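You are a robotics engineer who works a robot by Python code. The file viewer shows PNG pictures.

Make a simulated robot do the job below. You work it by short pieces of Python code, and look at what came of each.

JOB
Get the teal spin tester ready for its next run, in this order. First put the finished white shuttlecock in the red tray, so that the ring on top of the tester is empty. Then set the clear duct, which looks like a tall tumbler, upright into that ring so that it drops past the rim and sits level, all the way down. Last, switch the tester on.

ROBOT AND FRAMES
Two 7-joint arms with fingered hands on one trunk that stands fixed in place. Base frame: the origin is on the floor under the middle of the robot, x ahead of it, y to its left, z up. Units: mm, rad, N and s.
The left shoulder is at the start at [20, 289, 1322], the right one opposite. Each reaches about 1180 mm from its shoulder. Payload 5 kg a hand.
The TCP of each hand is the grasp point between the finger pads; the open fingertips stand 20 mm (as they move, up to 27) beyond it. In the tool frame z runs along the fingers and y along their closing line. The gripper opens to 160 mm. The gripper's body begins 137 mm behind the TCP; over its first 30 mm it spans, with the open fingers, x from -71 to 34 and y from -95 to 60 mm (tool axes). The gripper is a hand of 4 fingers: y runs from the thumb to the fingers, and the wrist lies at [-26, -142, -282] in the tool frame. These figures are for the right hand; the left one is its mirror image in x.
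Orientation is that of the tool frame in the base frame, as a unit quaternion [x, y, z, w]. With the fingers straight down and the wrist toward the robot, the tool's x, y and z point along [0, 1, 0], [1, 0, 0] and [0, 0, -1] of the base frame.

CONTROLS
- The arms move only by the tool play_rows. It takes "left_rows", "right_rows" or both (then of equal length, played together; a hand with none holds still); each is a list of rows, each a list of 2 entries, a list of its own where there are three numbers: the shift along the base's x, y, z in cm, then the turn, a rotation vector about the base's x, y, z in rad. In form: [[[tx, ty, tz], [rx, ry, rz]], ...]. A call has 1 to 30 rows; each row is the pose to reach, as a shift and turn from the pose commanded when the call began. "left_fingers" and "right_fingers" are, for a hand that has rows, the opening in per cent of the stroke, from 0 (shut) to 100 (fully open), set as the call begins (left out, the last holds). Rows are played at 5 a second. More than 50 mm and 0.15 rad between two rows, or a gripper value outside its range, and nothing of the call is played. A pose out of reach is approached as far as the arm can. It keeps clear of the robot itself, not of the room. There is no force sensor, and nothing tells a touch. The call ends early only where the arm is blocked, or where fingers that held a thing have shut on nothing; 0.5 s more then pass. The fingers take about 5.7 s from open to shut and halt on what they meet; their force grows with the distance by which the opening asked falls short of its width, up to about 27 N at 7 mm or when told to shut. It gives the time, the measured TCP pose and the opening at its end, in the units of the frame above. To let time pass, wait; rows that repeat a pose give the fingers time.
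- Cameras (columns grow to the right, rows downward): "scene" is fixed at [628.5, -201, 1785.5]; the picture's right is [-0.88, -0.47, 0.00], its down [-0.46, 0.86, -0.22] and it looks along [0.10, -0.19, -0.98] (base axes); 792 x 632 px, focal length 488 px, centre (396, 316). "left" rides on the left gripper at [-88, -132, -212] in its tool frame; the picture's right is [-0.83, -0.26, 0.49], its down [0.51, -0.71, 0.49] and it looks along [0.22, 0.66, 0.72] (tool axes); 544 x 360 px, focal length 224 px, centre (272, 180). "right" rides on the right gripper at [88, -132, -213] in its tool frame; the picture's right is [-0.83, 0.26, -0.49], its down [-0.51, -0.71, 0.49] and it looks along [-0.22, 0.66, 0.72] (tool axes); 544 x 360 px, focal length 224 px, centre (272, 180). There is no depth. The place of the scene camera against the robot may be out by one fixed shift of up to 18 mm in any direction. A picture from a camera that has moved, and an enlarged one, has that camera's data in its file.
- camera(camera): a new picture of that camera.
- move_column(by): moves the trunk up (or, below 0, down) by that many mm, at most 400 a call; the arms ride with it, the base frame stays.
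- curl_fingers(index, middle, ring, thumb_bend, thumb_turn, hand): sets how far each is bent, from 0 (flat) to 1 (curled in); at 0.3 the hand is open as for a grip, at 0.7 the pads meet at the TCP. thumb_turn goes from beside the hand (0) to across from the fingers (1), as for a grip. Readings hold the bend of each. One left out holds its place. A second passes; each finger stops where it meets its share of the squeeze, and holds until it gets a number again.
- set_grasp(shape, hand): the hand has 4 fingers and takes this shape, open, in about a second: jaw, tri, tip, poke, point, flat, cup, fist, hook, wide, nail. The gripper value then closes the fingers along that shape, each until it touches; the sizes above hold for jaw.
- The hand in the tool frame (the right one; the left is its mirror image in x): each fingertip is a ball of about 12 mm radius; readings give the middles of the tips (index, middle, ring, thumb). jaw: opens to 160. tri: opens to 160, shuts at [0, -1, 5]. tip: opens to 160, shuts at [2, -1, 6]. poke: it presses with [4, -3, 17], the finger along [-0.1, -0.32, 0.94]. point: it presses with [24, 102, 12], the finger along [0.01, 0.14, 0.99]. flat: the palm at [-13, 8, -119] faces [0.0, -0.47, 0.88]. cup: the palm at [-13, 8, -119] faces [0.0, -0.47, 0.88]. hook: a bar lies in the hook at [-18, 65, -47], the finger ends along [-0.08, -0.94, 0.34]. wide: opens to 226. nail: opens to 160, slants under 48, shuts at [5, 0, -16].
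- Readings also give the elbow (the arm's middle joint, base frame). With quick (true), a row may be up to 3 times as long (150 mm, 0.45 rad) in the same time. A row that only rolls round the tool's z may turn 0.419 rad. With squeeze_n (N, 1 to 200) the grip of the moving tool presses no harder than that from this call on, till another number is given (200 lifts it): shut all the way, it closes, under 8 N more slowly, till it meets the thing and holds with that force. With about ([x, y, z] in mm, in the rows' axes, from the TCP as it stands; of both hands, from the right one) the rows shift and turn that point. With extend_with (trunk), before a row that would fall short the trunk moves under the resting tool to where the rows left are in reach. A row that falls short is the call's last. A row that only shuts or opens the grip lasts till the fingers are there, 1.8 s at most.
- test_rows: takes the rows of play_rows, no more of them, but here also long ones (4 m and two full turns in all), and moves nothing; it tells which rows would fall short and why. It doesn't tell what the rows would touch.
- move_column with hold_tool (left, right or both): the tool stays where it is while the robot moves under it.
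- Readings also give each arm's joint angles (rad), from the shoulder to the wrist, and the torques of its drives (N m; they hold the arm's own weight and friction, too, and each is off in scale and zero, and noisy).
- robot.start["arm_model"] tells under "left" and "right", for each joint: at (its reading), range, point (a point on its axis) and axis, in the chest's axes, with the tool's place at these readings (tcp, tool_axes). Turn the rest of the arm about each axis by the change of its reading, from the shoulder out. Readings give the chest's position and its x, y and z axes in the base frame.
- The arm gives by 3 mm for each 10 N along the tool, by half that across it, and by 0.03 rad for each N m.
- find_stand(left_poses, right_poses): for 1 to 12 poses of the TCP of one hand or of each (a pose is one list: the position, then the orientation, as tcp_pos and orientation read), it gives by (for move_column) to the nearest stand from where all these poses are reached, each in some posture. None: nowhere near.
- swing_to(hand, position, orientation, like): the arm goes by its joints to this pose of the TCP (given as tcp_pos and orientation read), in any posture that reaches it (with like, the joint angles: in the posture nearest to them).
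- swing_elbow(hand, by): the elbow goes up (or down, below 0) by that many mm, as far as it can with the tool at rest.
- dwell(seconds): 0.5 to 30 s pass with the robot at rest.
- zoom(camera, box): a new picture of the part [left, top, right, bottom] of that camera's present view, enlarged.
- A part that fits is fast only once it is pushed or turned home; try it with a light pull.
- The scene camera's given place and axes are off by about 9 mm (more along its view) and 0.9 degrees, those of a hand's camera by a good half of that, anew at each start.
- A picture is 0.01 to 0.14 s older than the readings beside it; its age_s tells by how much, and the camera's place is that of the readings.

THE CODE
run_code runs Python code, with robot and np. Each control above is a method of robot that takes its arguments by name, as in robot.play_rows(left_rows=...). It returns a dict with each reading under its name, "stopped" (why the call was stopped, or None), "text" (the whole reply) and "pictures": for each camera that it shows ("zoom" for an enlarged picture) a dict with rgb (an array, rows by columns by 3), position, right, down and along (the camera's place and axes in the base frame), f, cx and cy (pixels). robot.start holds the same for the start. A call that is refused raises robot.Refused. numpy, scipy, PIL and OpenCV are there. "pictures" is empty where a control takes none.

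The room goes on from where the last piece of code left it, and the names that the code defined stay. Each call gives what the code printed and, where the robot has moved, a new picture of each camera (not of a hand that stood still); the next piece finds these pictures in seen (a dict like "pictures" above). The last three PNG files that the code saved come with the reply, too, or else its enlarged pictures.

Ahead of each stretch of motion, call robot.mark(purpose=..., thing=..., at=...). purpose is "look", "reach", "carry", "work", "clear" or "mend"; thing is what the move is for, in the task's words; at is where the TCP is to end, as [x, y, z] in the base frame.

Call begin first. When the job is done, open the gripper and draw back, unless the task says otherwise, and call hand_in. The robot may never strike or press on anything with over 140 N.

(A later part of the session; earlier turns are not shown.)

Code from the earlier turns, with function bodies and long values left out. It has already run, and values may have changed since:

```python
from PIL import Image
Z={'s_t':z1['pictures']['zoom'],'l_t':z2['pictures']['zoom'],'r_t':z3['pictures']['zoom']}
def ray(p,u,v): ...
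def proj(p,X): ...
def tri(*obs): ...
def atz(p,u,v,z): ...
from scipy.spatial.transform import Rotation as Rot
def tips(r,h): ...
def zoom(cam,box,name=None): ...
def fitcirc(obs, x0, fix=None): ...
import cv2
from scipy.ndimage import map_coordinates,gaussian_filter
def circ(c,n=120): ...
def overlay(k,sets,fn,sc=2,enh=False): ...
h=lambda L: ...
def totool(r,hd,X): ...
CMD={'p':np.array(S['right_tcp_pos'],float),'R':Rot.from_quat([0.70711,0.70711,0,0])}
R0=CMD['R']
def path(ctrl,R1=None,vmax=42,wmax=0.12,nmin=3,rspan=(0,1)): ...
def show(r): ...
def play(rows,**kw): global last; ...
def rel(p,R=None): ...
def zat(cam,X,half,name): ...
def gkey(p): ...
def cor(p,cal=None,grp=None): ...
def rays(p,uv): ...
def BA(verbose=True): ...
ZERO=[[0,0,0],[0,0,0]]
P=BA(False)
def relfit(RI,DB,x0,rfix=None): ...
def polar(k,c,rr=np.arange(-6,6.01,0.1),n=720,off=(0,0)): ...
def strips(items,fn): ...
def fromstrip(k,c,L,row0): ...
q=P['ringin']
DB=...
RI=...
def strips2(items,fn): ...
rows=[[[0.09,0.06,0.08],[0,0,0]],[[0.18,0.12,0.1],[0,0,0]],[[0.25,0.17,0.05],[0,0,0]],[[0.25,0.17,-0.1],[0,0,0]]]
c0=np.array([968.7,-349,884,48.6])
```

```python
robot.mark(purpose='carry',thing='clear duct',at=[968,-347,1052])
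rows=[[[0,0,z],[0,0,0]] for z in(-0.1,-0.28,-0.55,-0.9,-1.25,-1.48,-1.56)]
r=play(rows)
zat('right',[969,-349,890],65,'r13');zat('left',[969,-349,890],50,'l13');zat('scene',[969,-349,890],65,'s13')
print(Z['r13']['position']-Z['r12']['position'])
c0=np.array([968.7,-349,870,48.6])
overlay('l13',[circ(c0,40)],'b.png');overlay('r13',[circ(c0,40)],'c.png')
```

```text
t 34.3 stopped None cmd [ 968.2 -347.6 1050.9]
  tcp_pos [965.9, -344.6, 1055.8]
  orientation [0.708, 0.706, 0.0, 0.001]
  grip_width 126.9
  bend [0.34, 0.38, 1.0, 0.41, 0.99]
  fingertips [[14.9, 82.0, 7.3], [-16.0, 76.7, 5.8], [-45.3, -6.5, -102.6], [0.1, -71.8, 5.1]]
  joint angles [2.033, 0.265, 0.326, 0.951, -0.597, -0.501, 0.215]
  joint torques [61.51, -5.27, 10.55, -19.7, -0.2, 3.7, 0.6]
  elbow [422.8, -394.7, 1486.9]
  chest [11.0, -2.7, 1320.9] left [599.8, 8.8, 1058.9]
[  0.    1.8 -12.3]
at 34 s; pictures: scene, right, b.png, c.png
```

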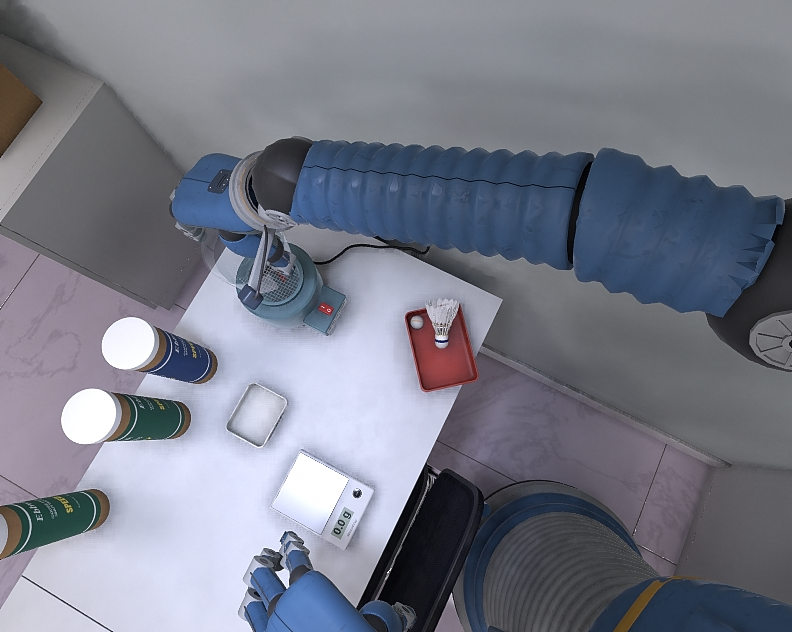

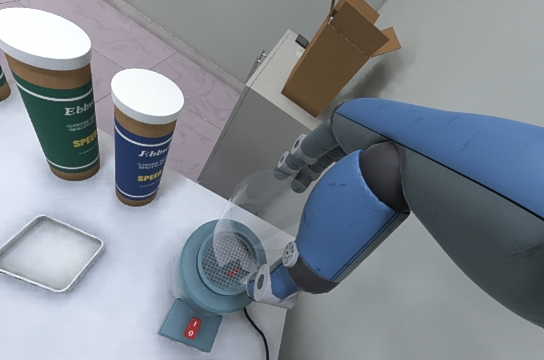

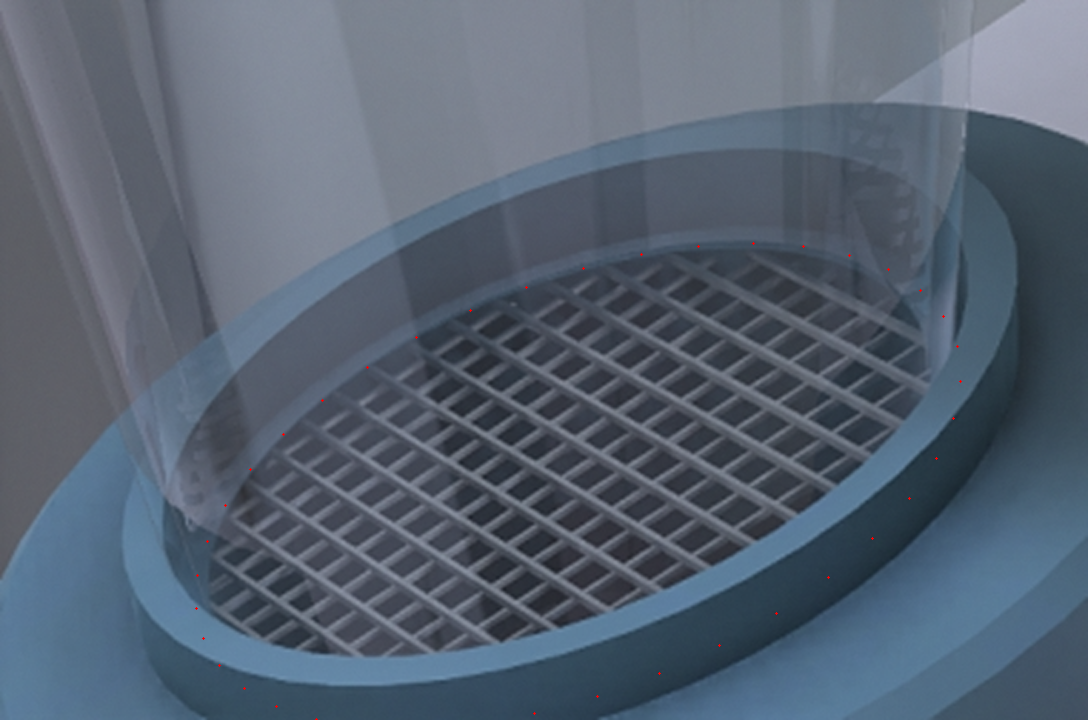

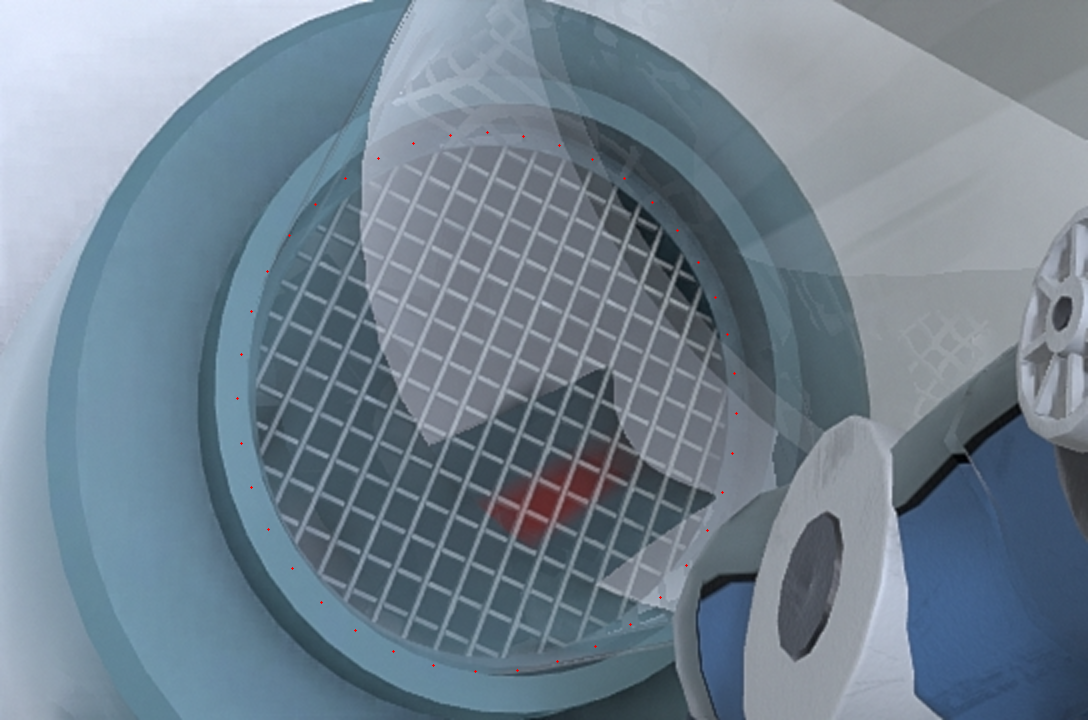

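```python
robot.mark(purpose='clear',thing='clear duct',at=[770,-352,960])
r=play([ZERO],right_fingers=100)
Rp=Rot.from_rotvec([0,-np.radians(42),0])*R0
rows=path([[968,-348,1150],[740,-352,1150],[770,-352,960]],R1=Rp,vmax=36,rspan=(0.2,1))
for q in rows:
    Rr=Rot.from_rotvec(q[1])*CMD['R'];pp=np.array(q[0])*10+CMD['p'];print(pp.round(),(pp+Rr.apply([0,92,6])).round(),(pp+Rr.apply([0,-92,3])).round())
print(robot.test_rows(right_rows=rows)['text'])
```

```text
t 36.0 stopped None cmd [ 968.2 -347.6 1050.9]
  tcp_pos [967.0, -345.3, 1053.2]
  orientation [0.708, 0.706, -0.001, 0.001]
  grip_width 151.4
  bend [0.3, 0.3, 0.95, 0.33, 0.97]
  fingertips [[14.6, 92.4, 4.8], [-15.9, 92.9, 6.3], [-44.8, -10.8, -87.6], [1.5, -93.5, 2.9]]
  joint angles [2.032, 0.267, 0.328, 0.949, -0.595, -0.503, 0.213]
  joint torques [61.56, -4.91, 9.95, -20.08, -0.24, 3.75, 0.57]
  elbow [425.1, -395.8, 1483.1]
  chest [11.1, -2.6, 1320.9] left [600.0, 8.9, 1058.8]
[ 968. -348. 1056.] [1060. -348. 1050.] [ 876. -348. 1053.]
[ 967. -348. 1071.] [1059. -348. 1065.] [ 875. -348. 1068.]
[ 960. -348. 1096.] [1052. -348. 1090.] [ 868. -348. 1093.]
[ 941. -348. 1124.] [1033. -348. 1118.] [ 849. -348. 1121.]
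[ 910. -349. 1142.] [1003. -349. 1142.] [ 819. -349. 1132.]
[ 876. -350. 1149.] [ 968. -350. 1157.] [ 785. -350. 1132.]
[ 840. -350. 1149.] [ 931. -350. 1164.] [ 751. -350. 1125.]
[ 807. -351. 1139.] [ 896. -351. 1161.] [ 720. -351. 1108.]
[ 782. -351. 1114.] [ 869. -351. 1143.] [ 698. -351. 1076.]
[ 769. -352. 1081.] [ 854. -352. 1117.] [ 688. -352. 1037.]
[ 764. -352. 1046.] [ 846. -352. 1088.] [ 687. -352.  996.]
[ 764. -352. 1015.] [ 843. -352. 1063.] [ 691. -352.  959.]
[ 766. -352.  991.] [ 842. -352. 1043.] [ 695. -352.  931.]
[ 768. -352.  973.] [ 842. -352. 1028.] [ 700. -352.  912.]
[ 769. -352.  963.] [ 842. -352. 1020.] [ 703. -352.  900.]
[ 770. -352.  960.] [ 842. -352. 1017.] [ 704. -352.  896.]
every row is in reach
right fingertips at the last pose, as now bent (base frame): [[840.0, -335.0, 1020.0], [840.0, -366.0, 1019.0], [702.0, -395.0, 1019.0], [701.0, -349.0, 898.0]]
at 36 s; pictures: scene, right
```

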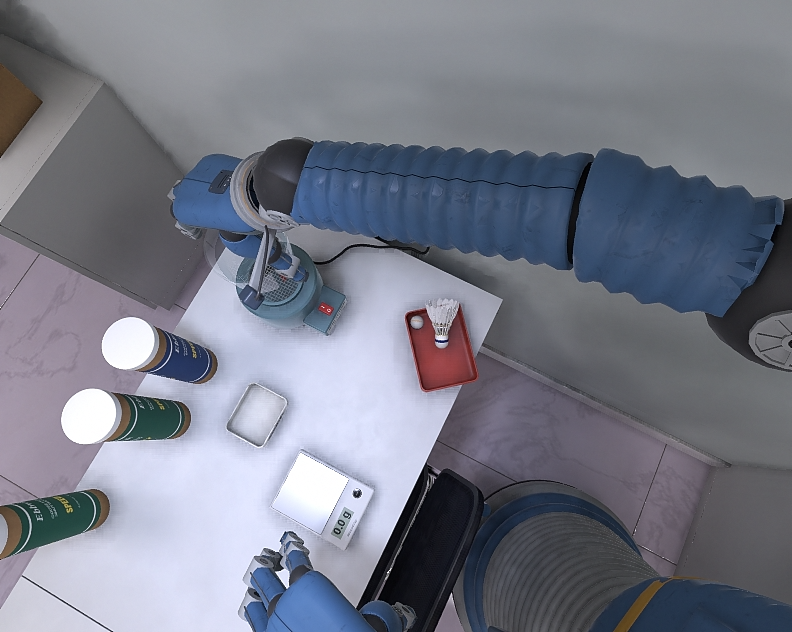

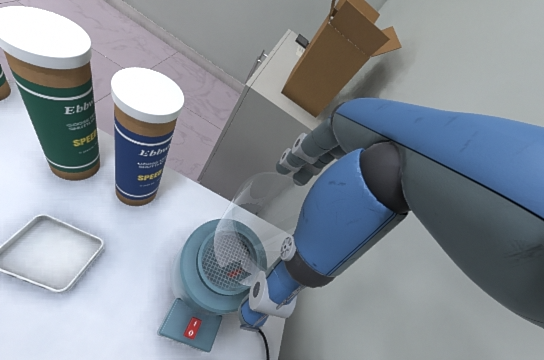

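```python
robot.mark(purpose='clear',thing='clear duct',at=[815,-350,1110])
Rm=Rot.from_rotvec([0,-np.radians(20),0])*R0
rows=path([[968,-348,1135],[880,-349,1140],[815,-350,1110]],R1=Rm,vmax=32,rspan=(0.25,1))
for q in rows:
    Rr=Rot.from_rotvec(q[1])*CMD['R'];pp=np.array(q[0])*10+CMD['p'];f=pp+Rr.apply([0,92,6])
    d=np.hypot(max(0,f[0]-1035,903-f[0]),max(0,f[2]-1064));print(pp.round(),round(d));assert d>20
r=play(rows)
zat('scene',[969,-349,970],120,'s14');zat('left',[969,-349,890],50,'l14');zat('right',[969,-349,970],140,'r14')
ct=np.array([968.7,-349,1063.5,65.7]);c0=np.array([968.7,-349,871,48.6])
for k in('s14','l14','r14'): overlay(k,[circ(c0,30),circ(ct,40)],k+'.png')
```

```text
[ 968. -348. 1058.] 25
[ 967. -348. 1079.] 25
[ 960. -348. 1108.] 42
[ 942. -348. 1132.] 68
[ 913. -349. 1138.] 80
[ 883. -349. 1134.] 82
[ 854. -349. 1126.] 80
[ 832. -350. 1117.] 76
[ 819. -350. 1112.] 73
[ 815. -350. 1110.] 72
t 39.7 stopped None cmd [ 815. -350. 1110.]
  tcp_pos [813.6, -349.6, 1113.2]
  orientation [0.697, 0.696, 0.124, 0.121]
  grip_width 151.4
  bend [0.3, 0.3, 0.95, 0.33, 0.98]
  fingertips [[14.9, 91.2, 5.2], [-15.9, 92.9, 6.3], [-45.1, -11.6, -86.0], [1.5, -93.5, 2.9]]
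  joint angles [2.477, -0.026, -0.218, 1.894, -0.489, 0.468, 0.494]
  joint torques [47.94, -3.83, -1.15, -17.53, 1.01, 4.53, 0.67]
  elbow [321.4, -285.1, 1654.5]
  chest [10.7, -1.8, 1322.4] left [600.1, 9.0, 1058.6]
at 42 s; pictures: scene, right, s14.png, l14.png, r14.png
```

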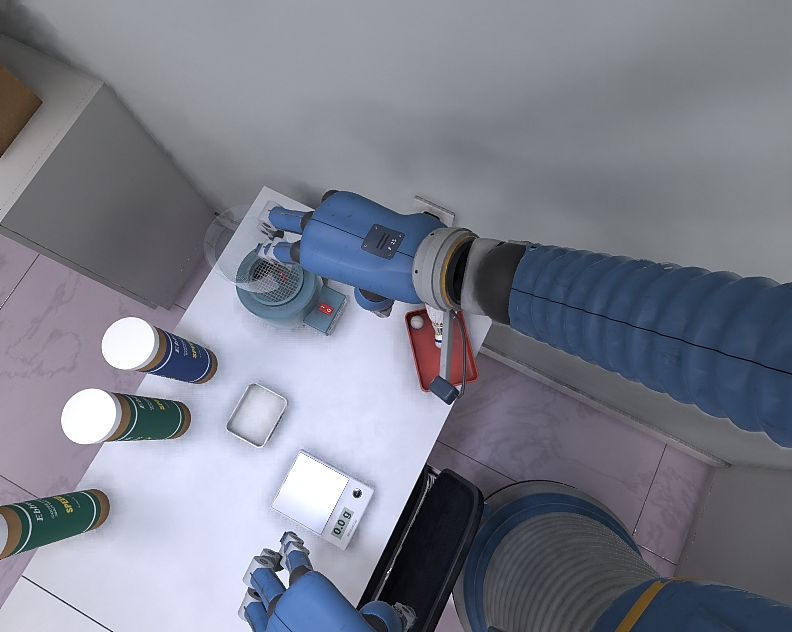

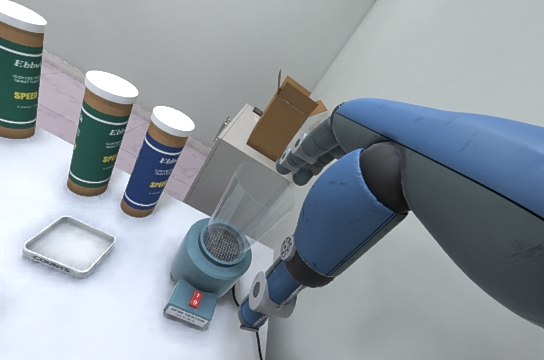

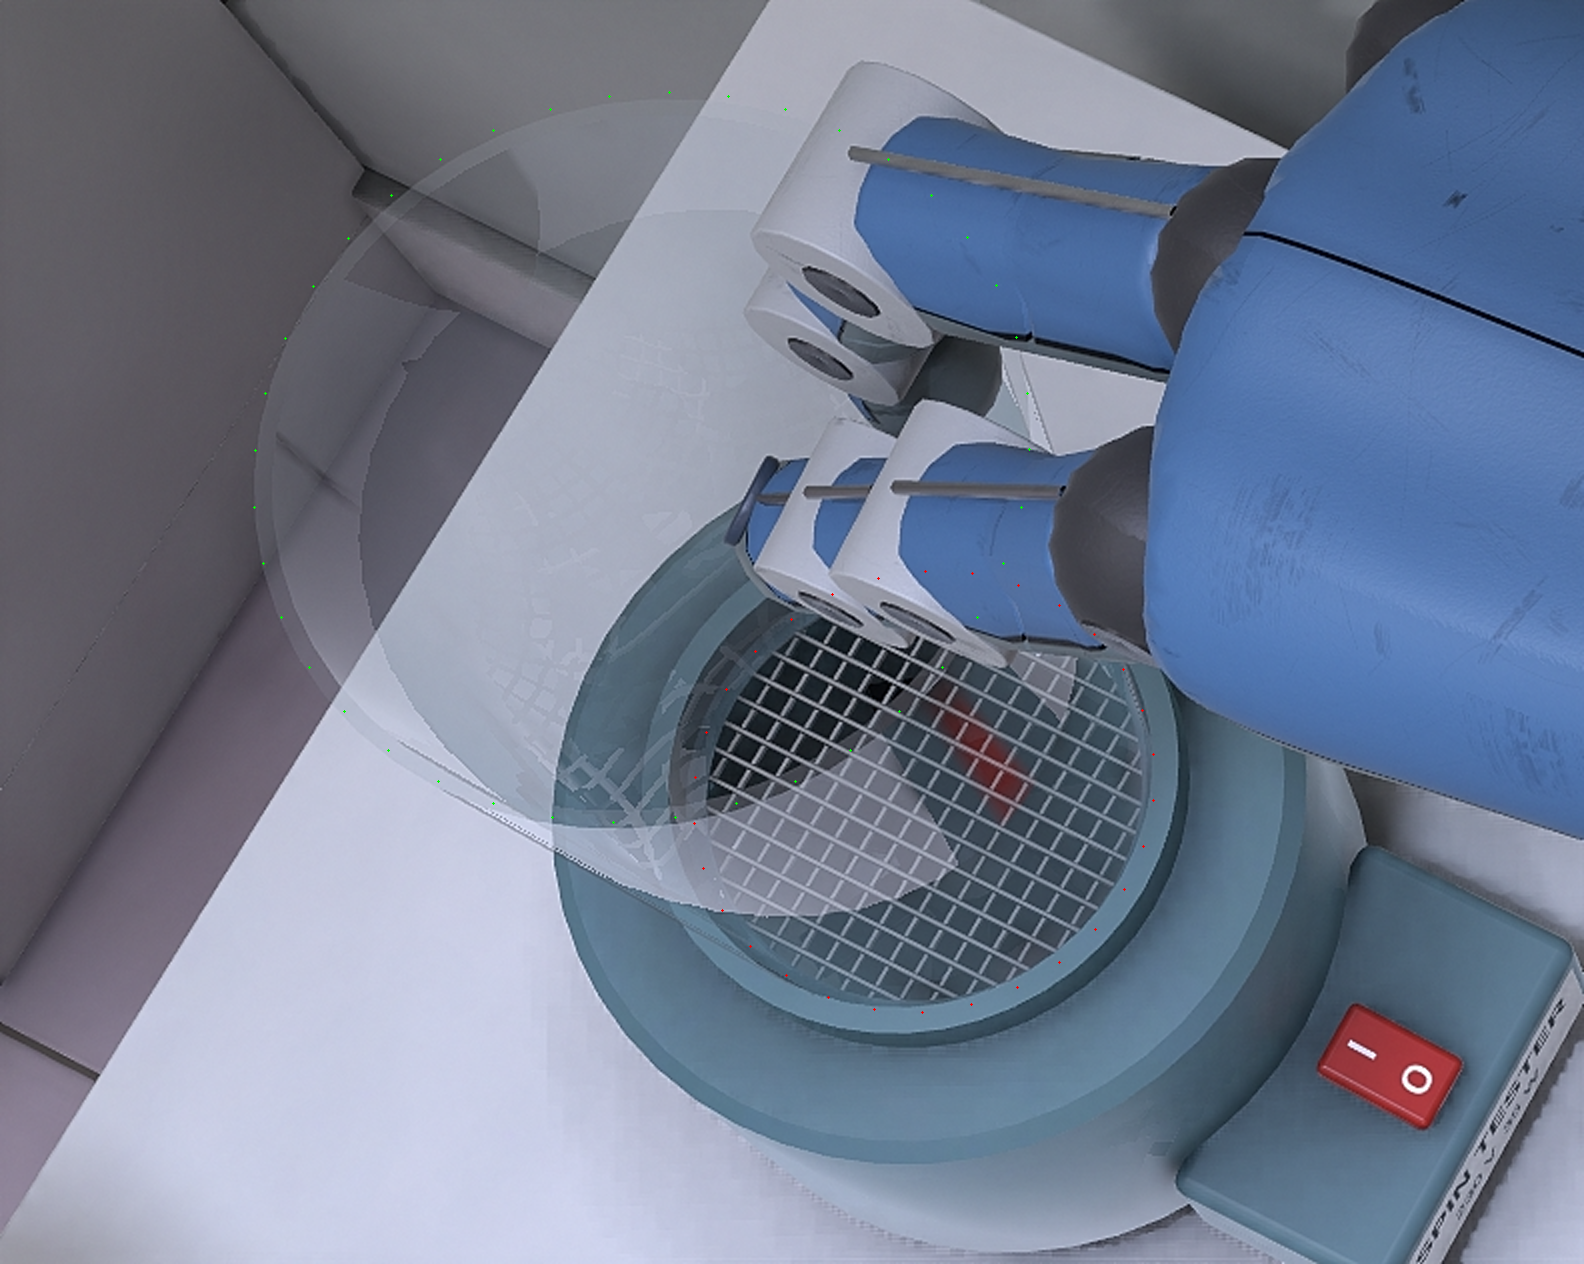

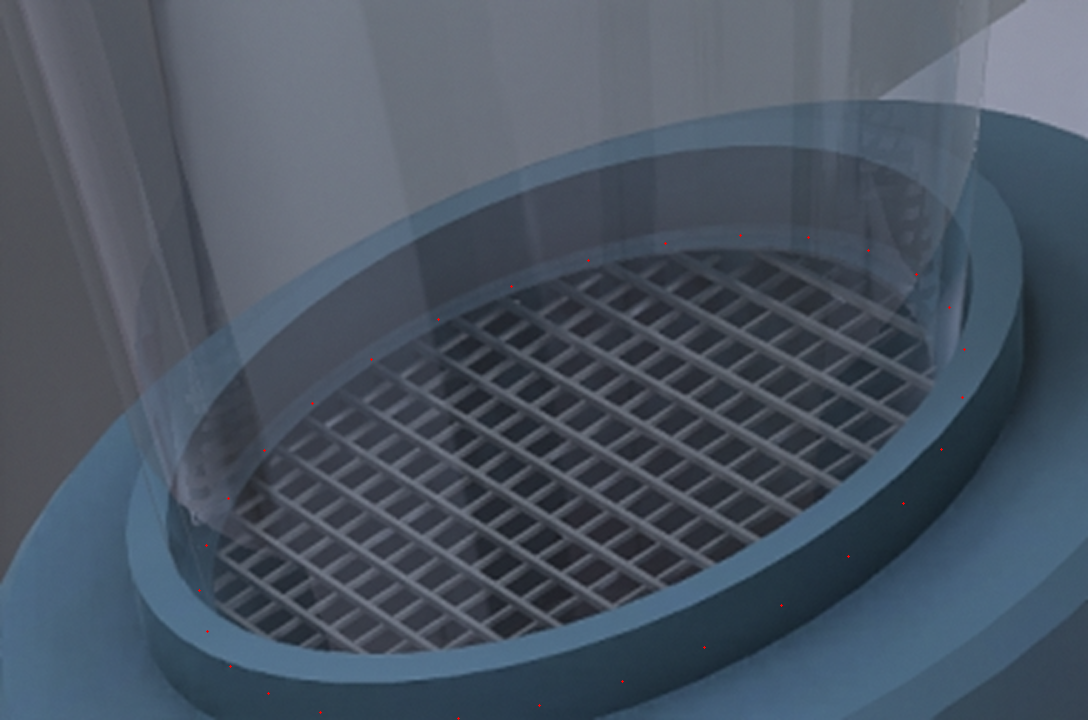

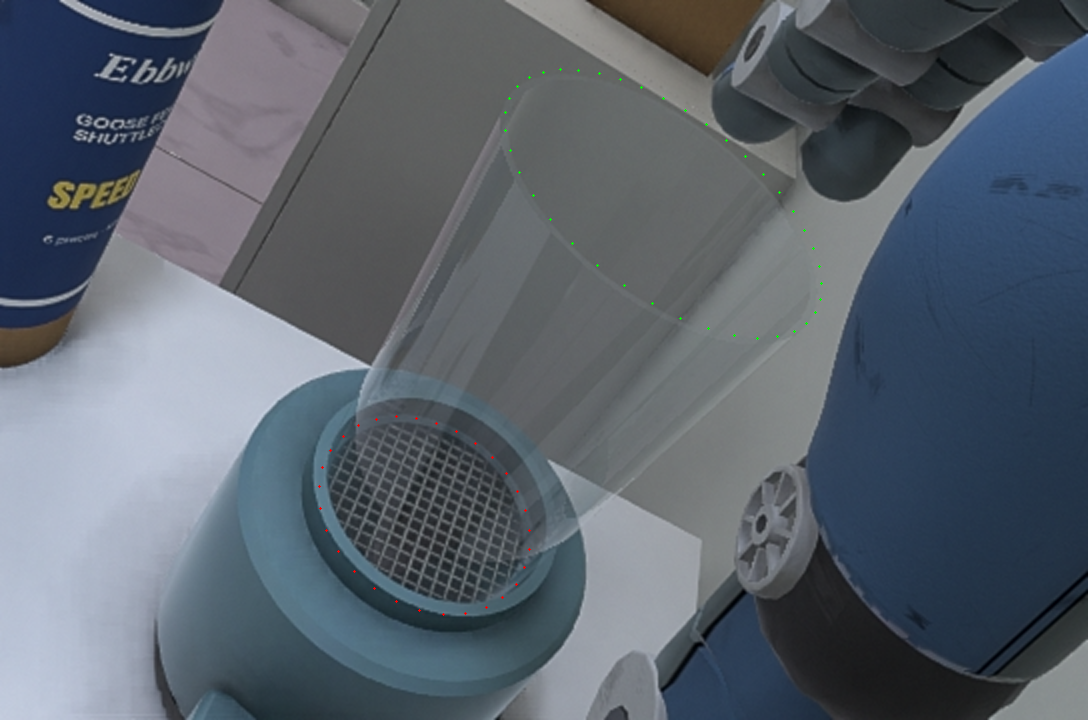

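```python
robot.mark(purpose='reach',thing='spin tester switch',at=[869,-353,840])
r=robot.set_grasp(shape='poke',hand='right');show(r);last=r
p=cor(Z['s14'])
print('body r',[np.hypot(*(atz(p,u/2,v/2,z)[:2]-P['ringin'][:2])).round(1) for u,v,z in((1305,780,868),(900,1163,868),(1200,1030,868),(1300,995,812),(1240,1108,812))])
sw=[tri((cor(Z['s_w']),*a),(cor(Z['r1w']),*np.array(b)/2),(cor(Z['r3w']),*np.array(c)/2)) for a,b,c in(((277,195),(742,162),(692,316)),((213,296),(580,105),(540,210)),((392,392),(425,440),(440,408)),((452,290),(595,510),(592,510)))]
print(sw)
```

```text
t 44.2 stopped None cmd [ 815. -350. 1110.]
  tcp_pos [811.4, -350.7, 1114.6]
  orientation [0.697, 0.697, 0.121, 0.121]
  grip_width 0.0
  bend [0.69, 0.92, 0.92, 1.0, 0.97]
  fingertips [[4.5, 9.0, 7.1], [-16.1, -5.4, -72.6], [-44.5, -11.8, -77.7], [14.3, -0.6, -61.4]]
  joint angles [2.48, -0.026, -0.216, 1.892, -0.492, 0.457, 0.494]
  joint torques [46.15, -3.78, -1.15, -16.96, 1.03, 4.34, 0.59]
  elbow [321.1, -285.8, 1652.2]
  chest [10.4, -1.7, 1322.4] left [599.6, 8.9, 1058.8]
body r [np.float64(80.0), np.float64(80.1), np.float64(79.1), np.float64(76.5), np.float64(80.3)]
[(array([ 878. , -357. ,  821.2]), [0.3, 0.3, 0.1]), (array([ 877.9, -341.3,  821.7]), [0.4, 0.3, 0.3]), (array([ 853.1, -341.3,  816.4]), [0.3, 0.2, 0.1]), (array([ 852.7, -356.8,  816.7]), [0.3, 0.2, 0.3])]
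at 44 s; pictures: scene, right
```

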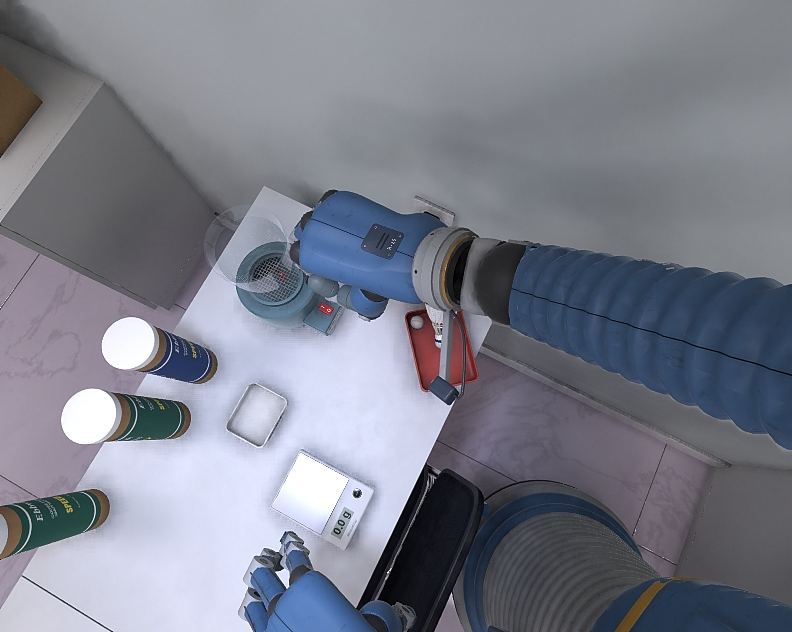

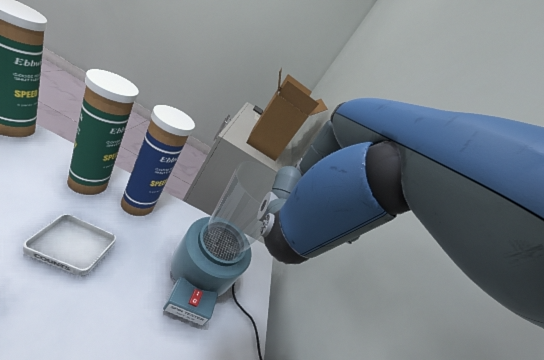

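```python
rows=path([[825,-354,930],[859,-354.5,849]],R1=Rp,vmax=36,rspan=(0,0.8))
print(robot.test_rows(right_rows=rows)['text'])
r=play(rows)
T=tips(last,'right');print(T)
zat('left',[868,-349,845],50,'l15');zat('right',[868,-349,840],45,'r15');zat('scene',[868,-349,840],65,'s15')
for k in('s15','l15','r15'): overlay(k,[T[:1],[P['I'],P['O']]],k+'.png')
```

```text
every row is in reach
right fingertips at the last pose, as now bent (base frame): [[868.0, -348.0, 852.0], [805.0, -369.0, 901.0], [796.0, -398.0, 901.0], [815.0, -338.0, 896.0]]
t 47.5 stopped None cmd [ 859.  -354.5  849. ]
  tcp_pos [857.4, -350.9, 850.7]
  orientation [0.661, 0.66, 0.255, 0.25]
  grip_width 0.0
  bend [0.71, 0.93, 0.95, 1.0, 1.0]
  fingertips [[5.3, 2.2, 5.1], [-16.5, -6.5, -73.9], [-44.6, -10.9, -87.1], [10.6, -4.9, -64.7]]
  joint angles [1.74, -0.052, -0.255, 1.616, -0.044, 1.258, 0.274]
  joint torques [51.93, -1.5, -3.83, -8.7, 1.22, 5.23, 0.66]
  elbow [467.5, -274.9, 1364.7]
  chest [11.1, -2.1, 1320.7] left [600.0, 8.9, 1058.7]
[[ 862.4346922  -345.57749004  848.40592893]
 [ 803.28029651 -367.82534243  901.29941183]
 [ 791.23074319 -395.98820654  907.99801989]
 [ 810.57677647 -340.6760829   895.70574694]]
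at 47 s; pictures: scene, right, s15.png, l15.png, r15.png
```

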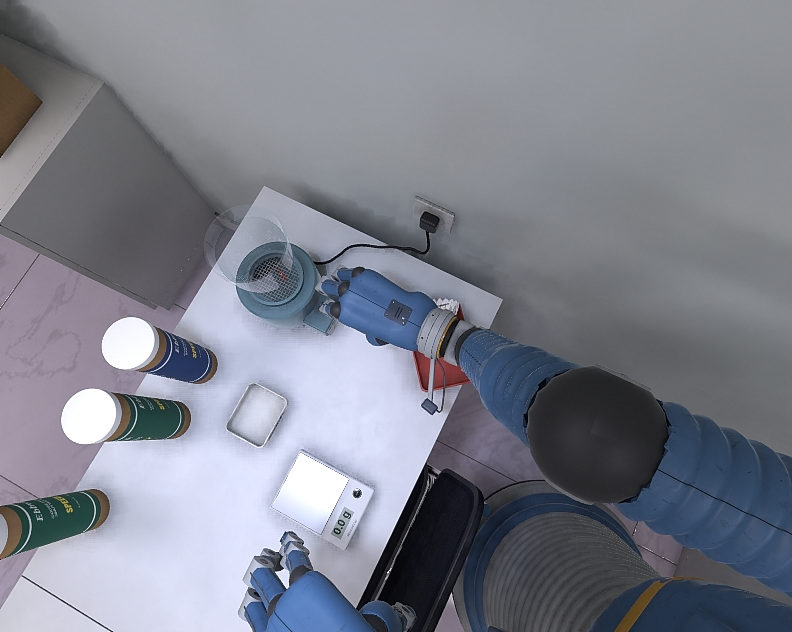

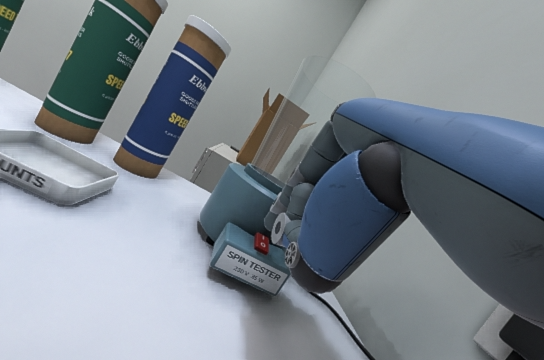

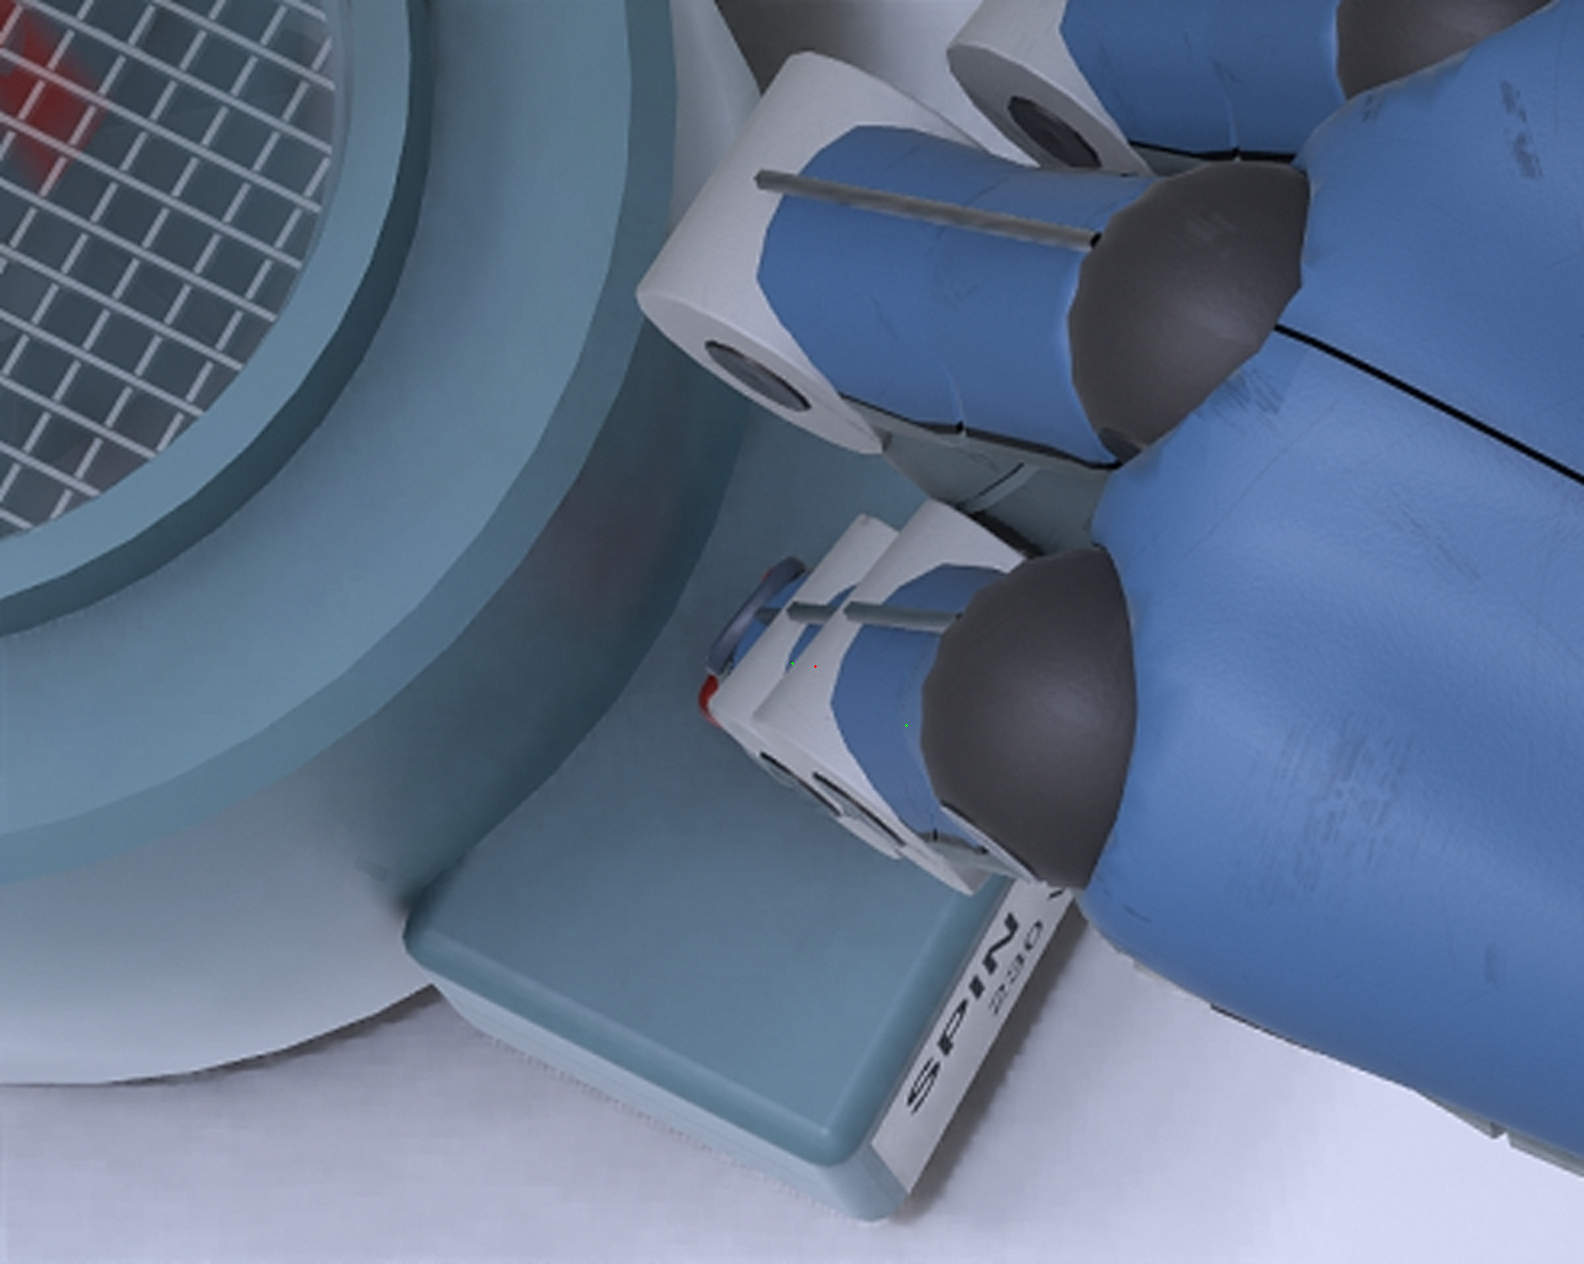

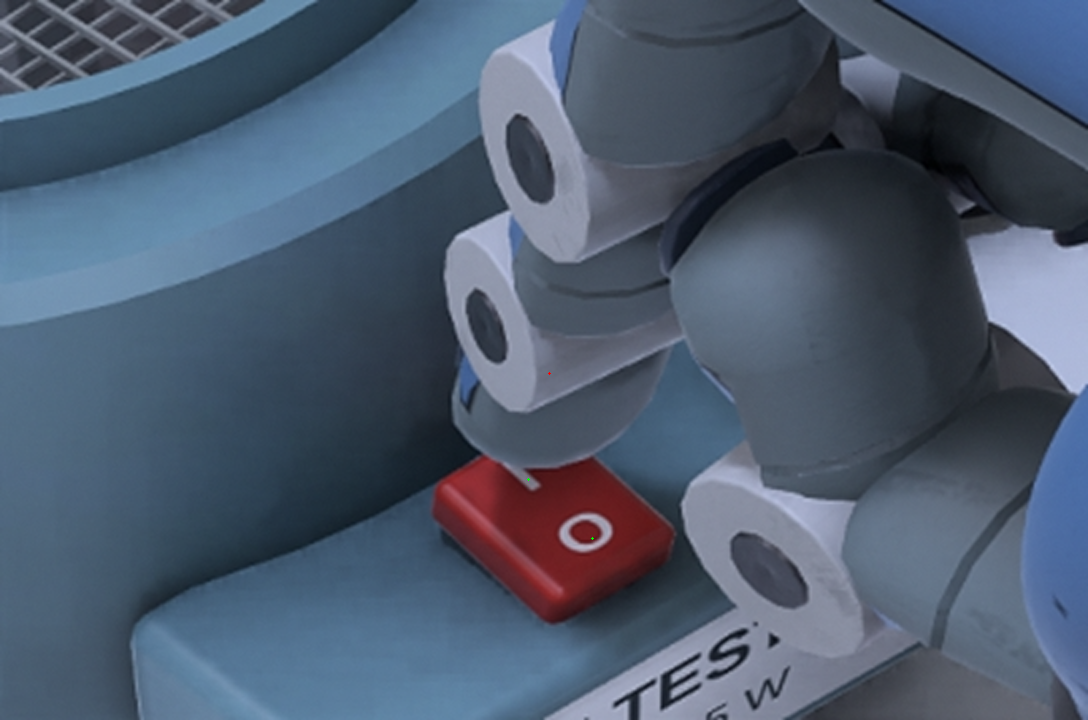

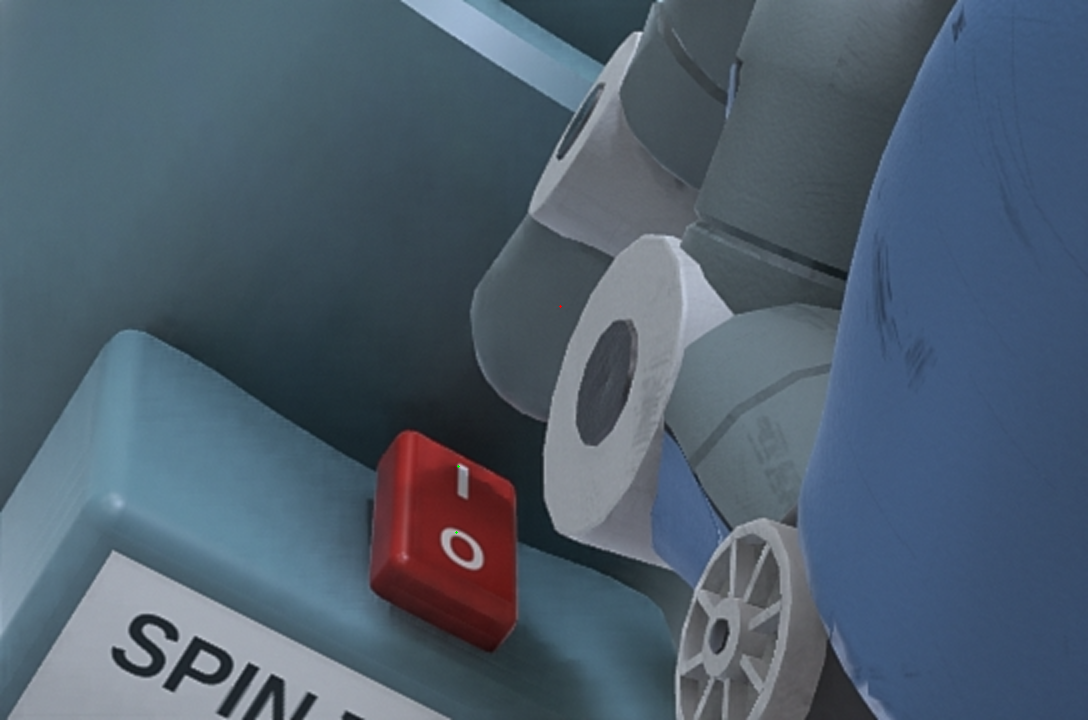

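```python
robot.mark(purpose='work',thing='spin tester switch',at=[868,-354,830])
r=play(path([CMD['p']+[9.5,-1.8,-5],CMD['p']+[9.5,-1.8,-13],CMD['p']+[9.5,-1.8,-21]],vmax=6))
T=tips(last,'right');print(T[0])
zat('left',[868,-349,835],45,'l16');zat('right',[868,-349,830],40,'r16')
for k in('l16','r16'): overlay(k,[T[:1],[P['I'],P['O']]],k+'.png')
```

```text
t 49.2 stopped None cmd [ 868.5 -356.3  828. ]
  tcp_pos [868.4, -353.2, 832.1]
  orientation [0.659, 0.661, 0.253, 0.253]
  grip_width 0.0
  bend [0.7, 0.93, 0.95, 1.0, 1.0]
  fingertips [[5.3, 2.2, 5.1], [-16.5, -6.5, -73.9], [-44.6, -10.9, -87.1], [10.1, -5.4, -65.0]]
  joint angles [1.691, -0.044, -0.253, 1.543, -0.038, 1.239, 0.265]
  joint torques [50.21, -1.69, -3.17, -8.07, 0.8, 4.38, 0.62]
  elbow [470.2, -274.4, 1341.6]
  chest [10.7, -2.0, 1320.8] left [599.9, 8.9, 1058.7]
[ 873.43132043 -347.88904345  829.77200616]
at 51 s; pictures: scene, right, l16.png, r16.png
```

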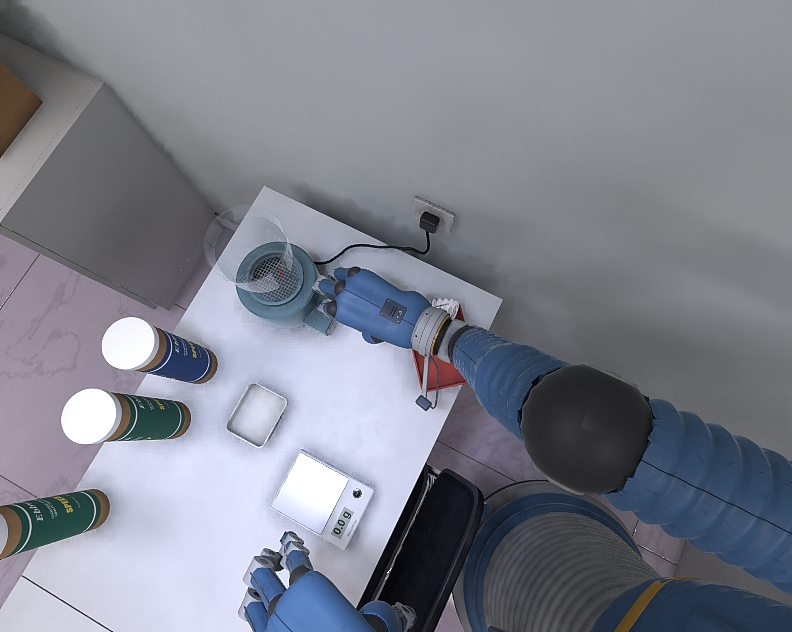

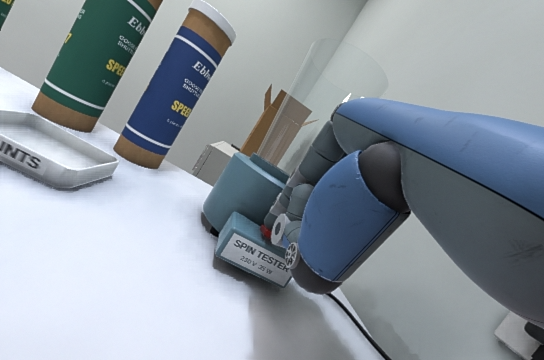

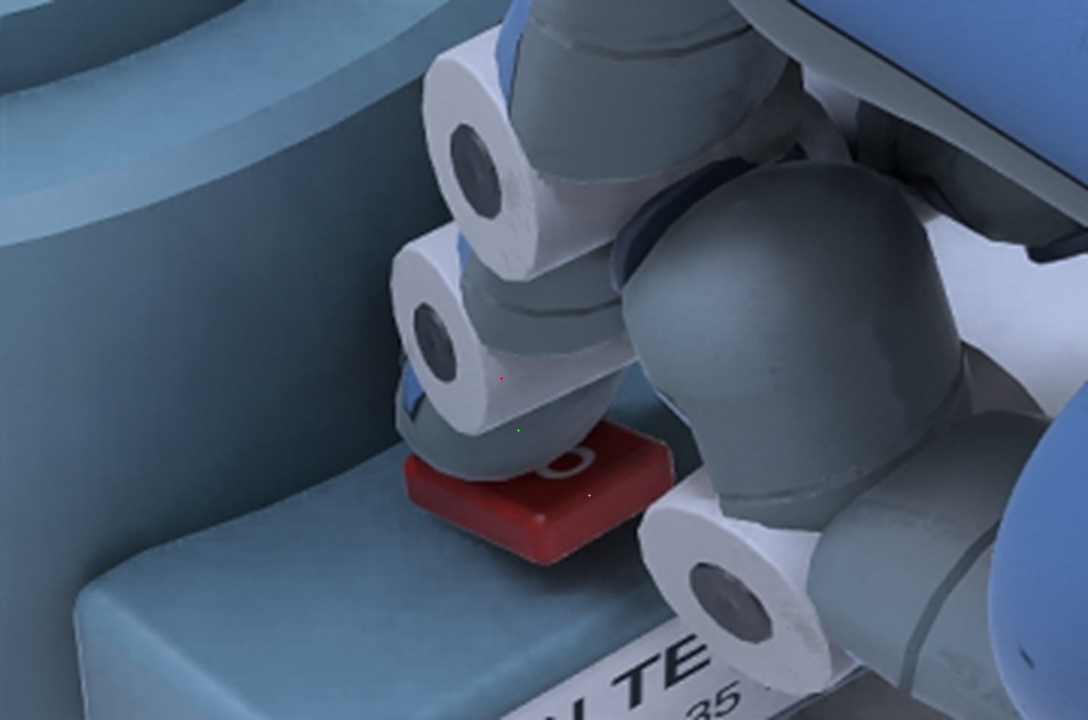

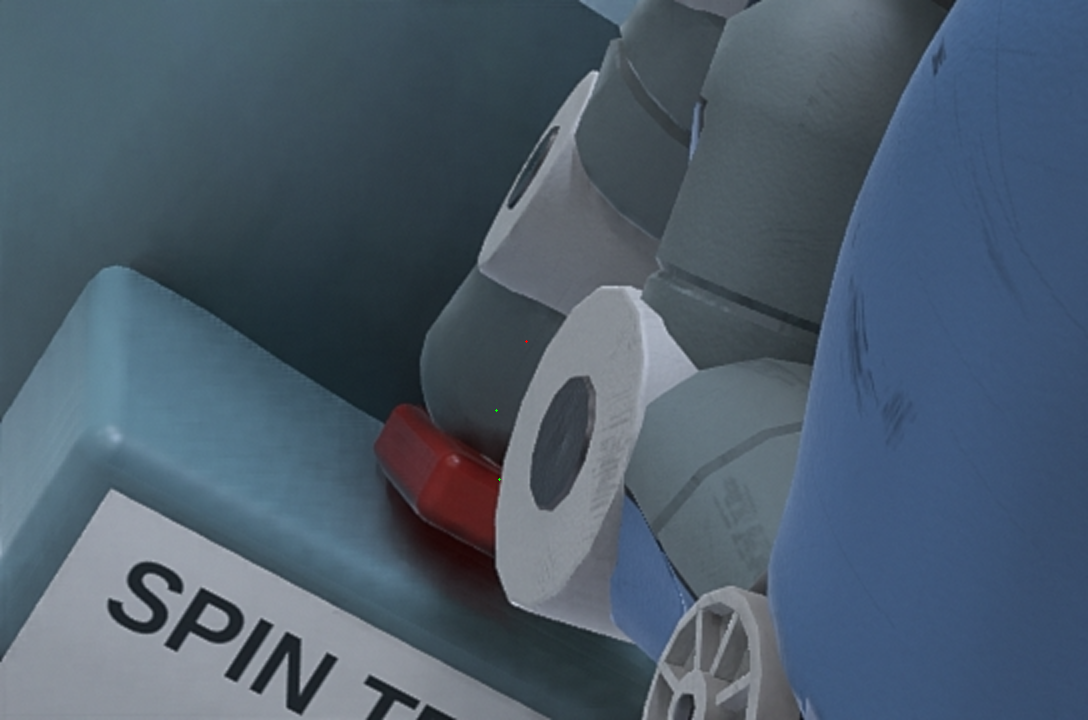

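```python
robot.mark(purpose='clear',thing='spin tester switch',at=[730,-360,1010])
rows=path([[866,-356,920],[730,-360,1010]],vmax=34);print(np.array([q[0] for q in rows])*10+CMD['p'])
r=play(rows)
r=robot.set_grasp(shape='jaw',hand='right');show(r);last=r
zat('left',[865,-349,820],25,'l17');zat('right',[865,-349,820],25,'r17');zat('scene',[969,-349,970],125,'s17')
overlay('l17',[[P['I'],P['O']]],'a.png');overlay('r17',[[P['I'],P['O']]],'b.png');overlay('s17',[circ(P['ringin'],30),circ(ct,40)],'c.png')
```

```text
[[ 868.068 -356.283  835.564]
 [ 864.236 -356.315  857.566]
 [ 852.744 -356.56   887.648]
 [ 835.733 -356.992  915.322]
 [ 814.991 -357.556  940.34 ]
 [ 791.725 -358.21   963.038]
 [ 766.891 -358.923  983.658]
 [ 746.567 -359.514  998.679]
 [ 734.121 -359.879 1007.252]
 [ 730.    -360.    1010.   ]]
t 53.9 stopped None cmd [ 730. -360. 1010.]
  tcp_pos [729.9, -359.7, 1011.4]
  orientation [0.66, 0.661, 0.253, 0.253]
  grip_width 0.0
  bend [0.71, 0.93, 0.95, 1.0, 1.0]
  fingertips [[5.5, 2.0, 5.4], [-16.5, -6.5, -73.9], [-44.6, -10.9, -87.1], [10.1, -5.4, -65.0]]
  joint angles [2.119, -0.091, -0.3, 2.183, -0.134, 1.454, 0.297]
  joint torques [44.56, -2.65, -3.95, -5.02, 1.39, 5.29, 0.63]
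  elbow [416.4, -259.1, 1526.4]
  chest [9.6, -1.5, 1319.5] left [600.0, 8.9, 1058.6]
t 55.1 stopped None cmd [ 730. -360. 1010.]
  tcp_pos [730.2, -359.5, 1011.6]
  orientation [0.659, 0.661, 0.254, 0.253]
  grip_width 148.2
  bend [0.33, 0.33, 0.36, 0.33, 0.97]
  fingertips [[10.3, 85.5, 7.1], [-19.9, 85.2, 6.8], [-47.9, 80.9, 1.3], [1.3, -87.8, 4.7]]
  joint angles [2.119, -0.091, -0.3, 2.183, -0.138, 1.457, 0.298]
  joint torques [45.32, -3.43, -3.73, -5.46, 1.57, 5.42, 0.63]
  elbow [416.8, -256.3, 1526.5]
  chest [9.7, -1.6, 1319.6] left [600.0, 8.9, 1058.6]
at 58 s; pictures: scene, right, a.png, b.png, c.png
```

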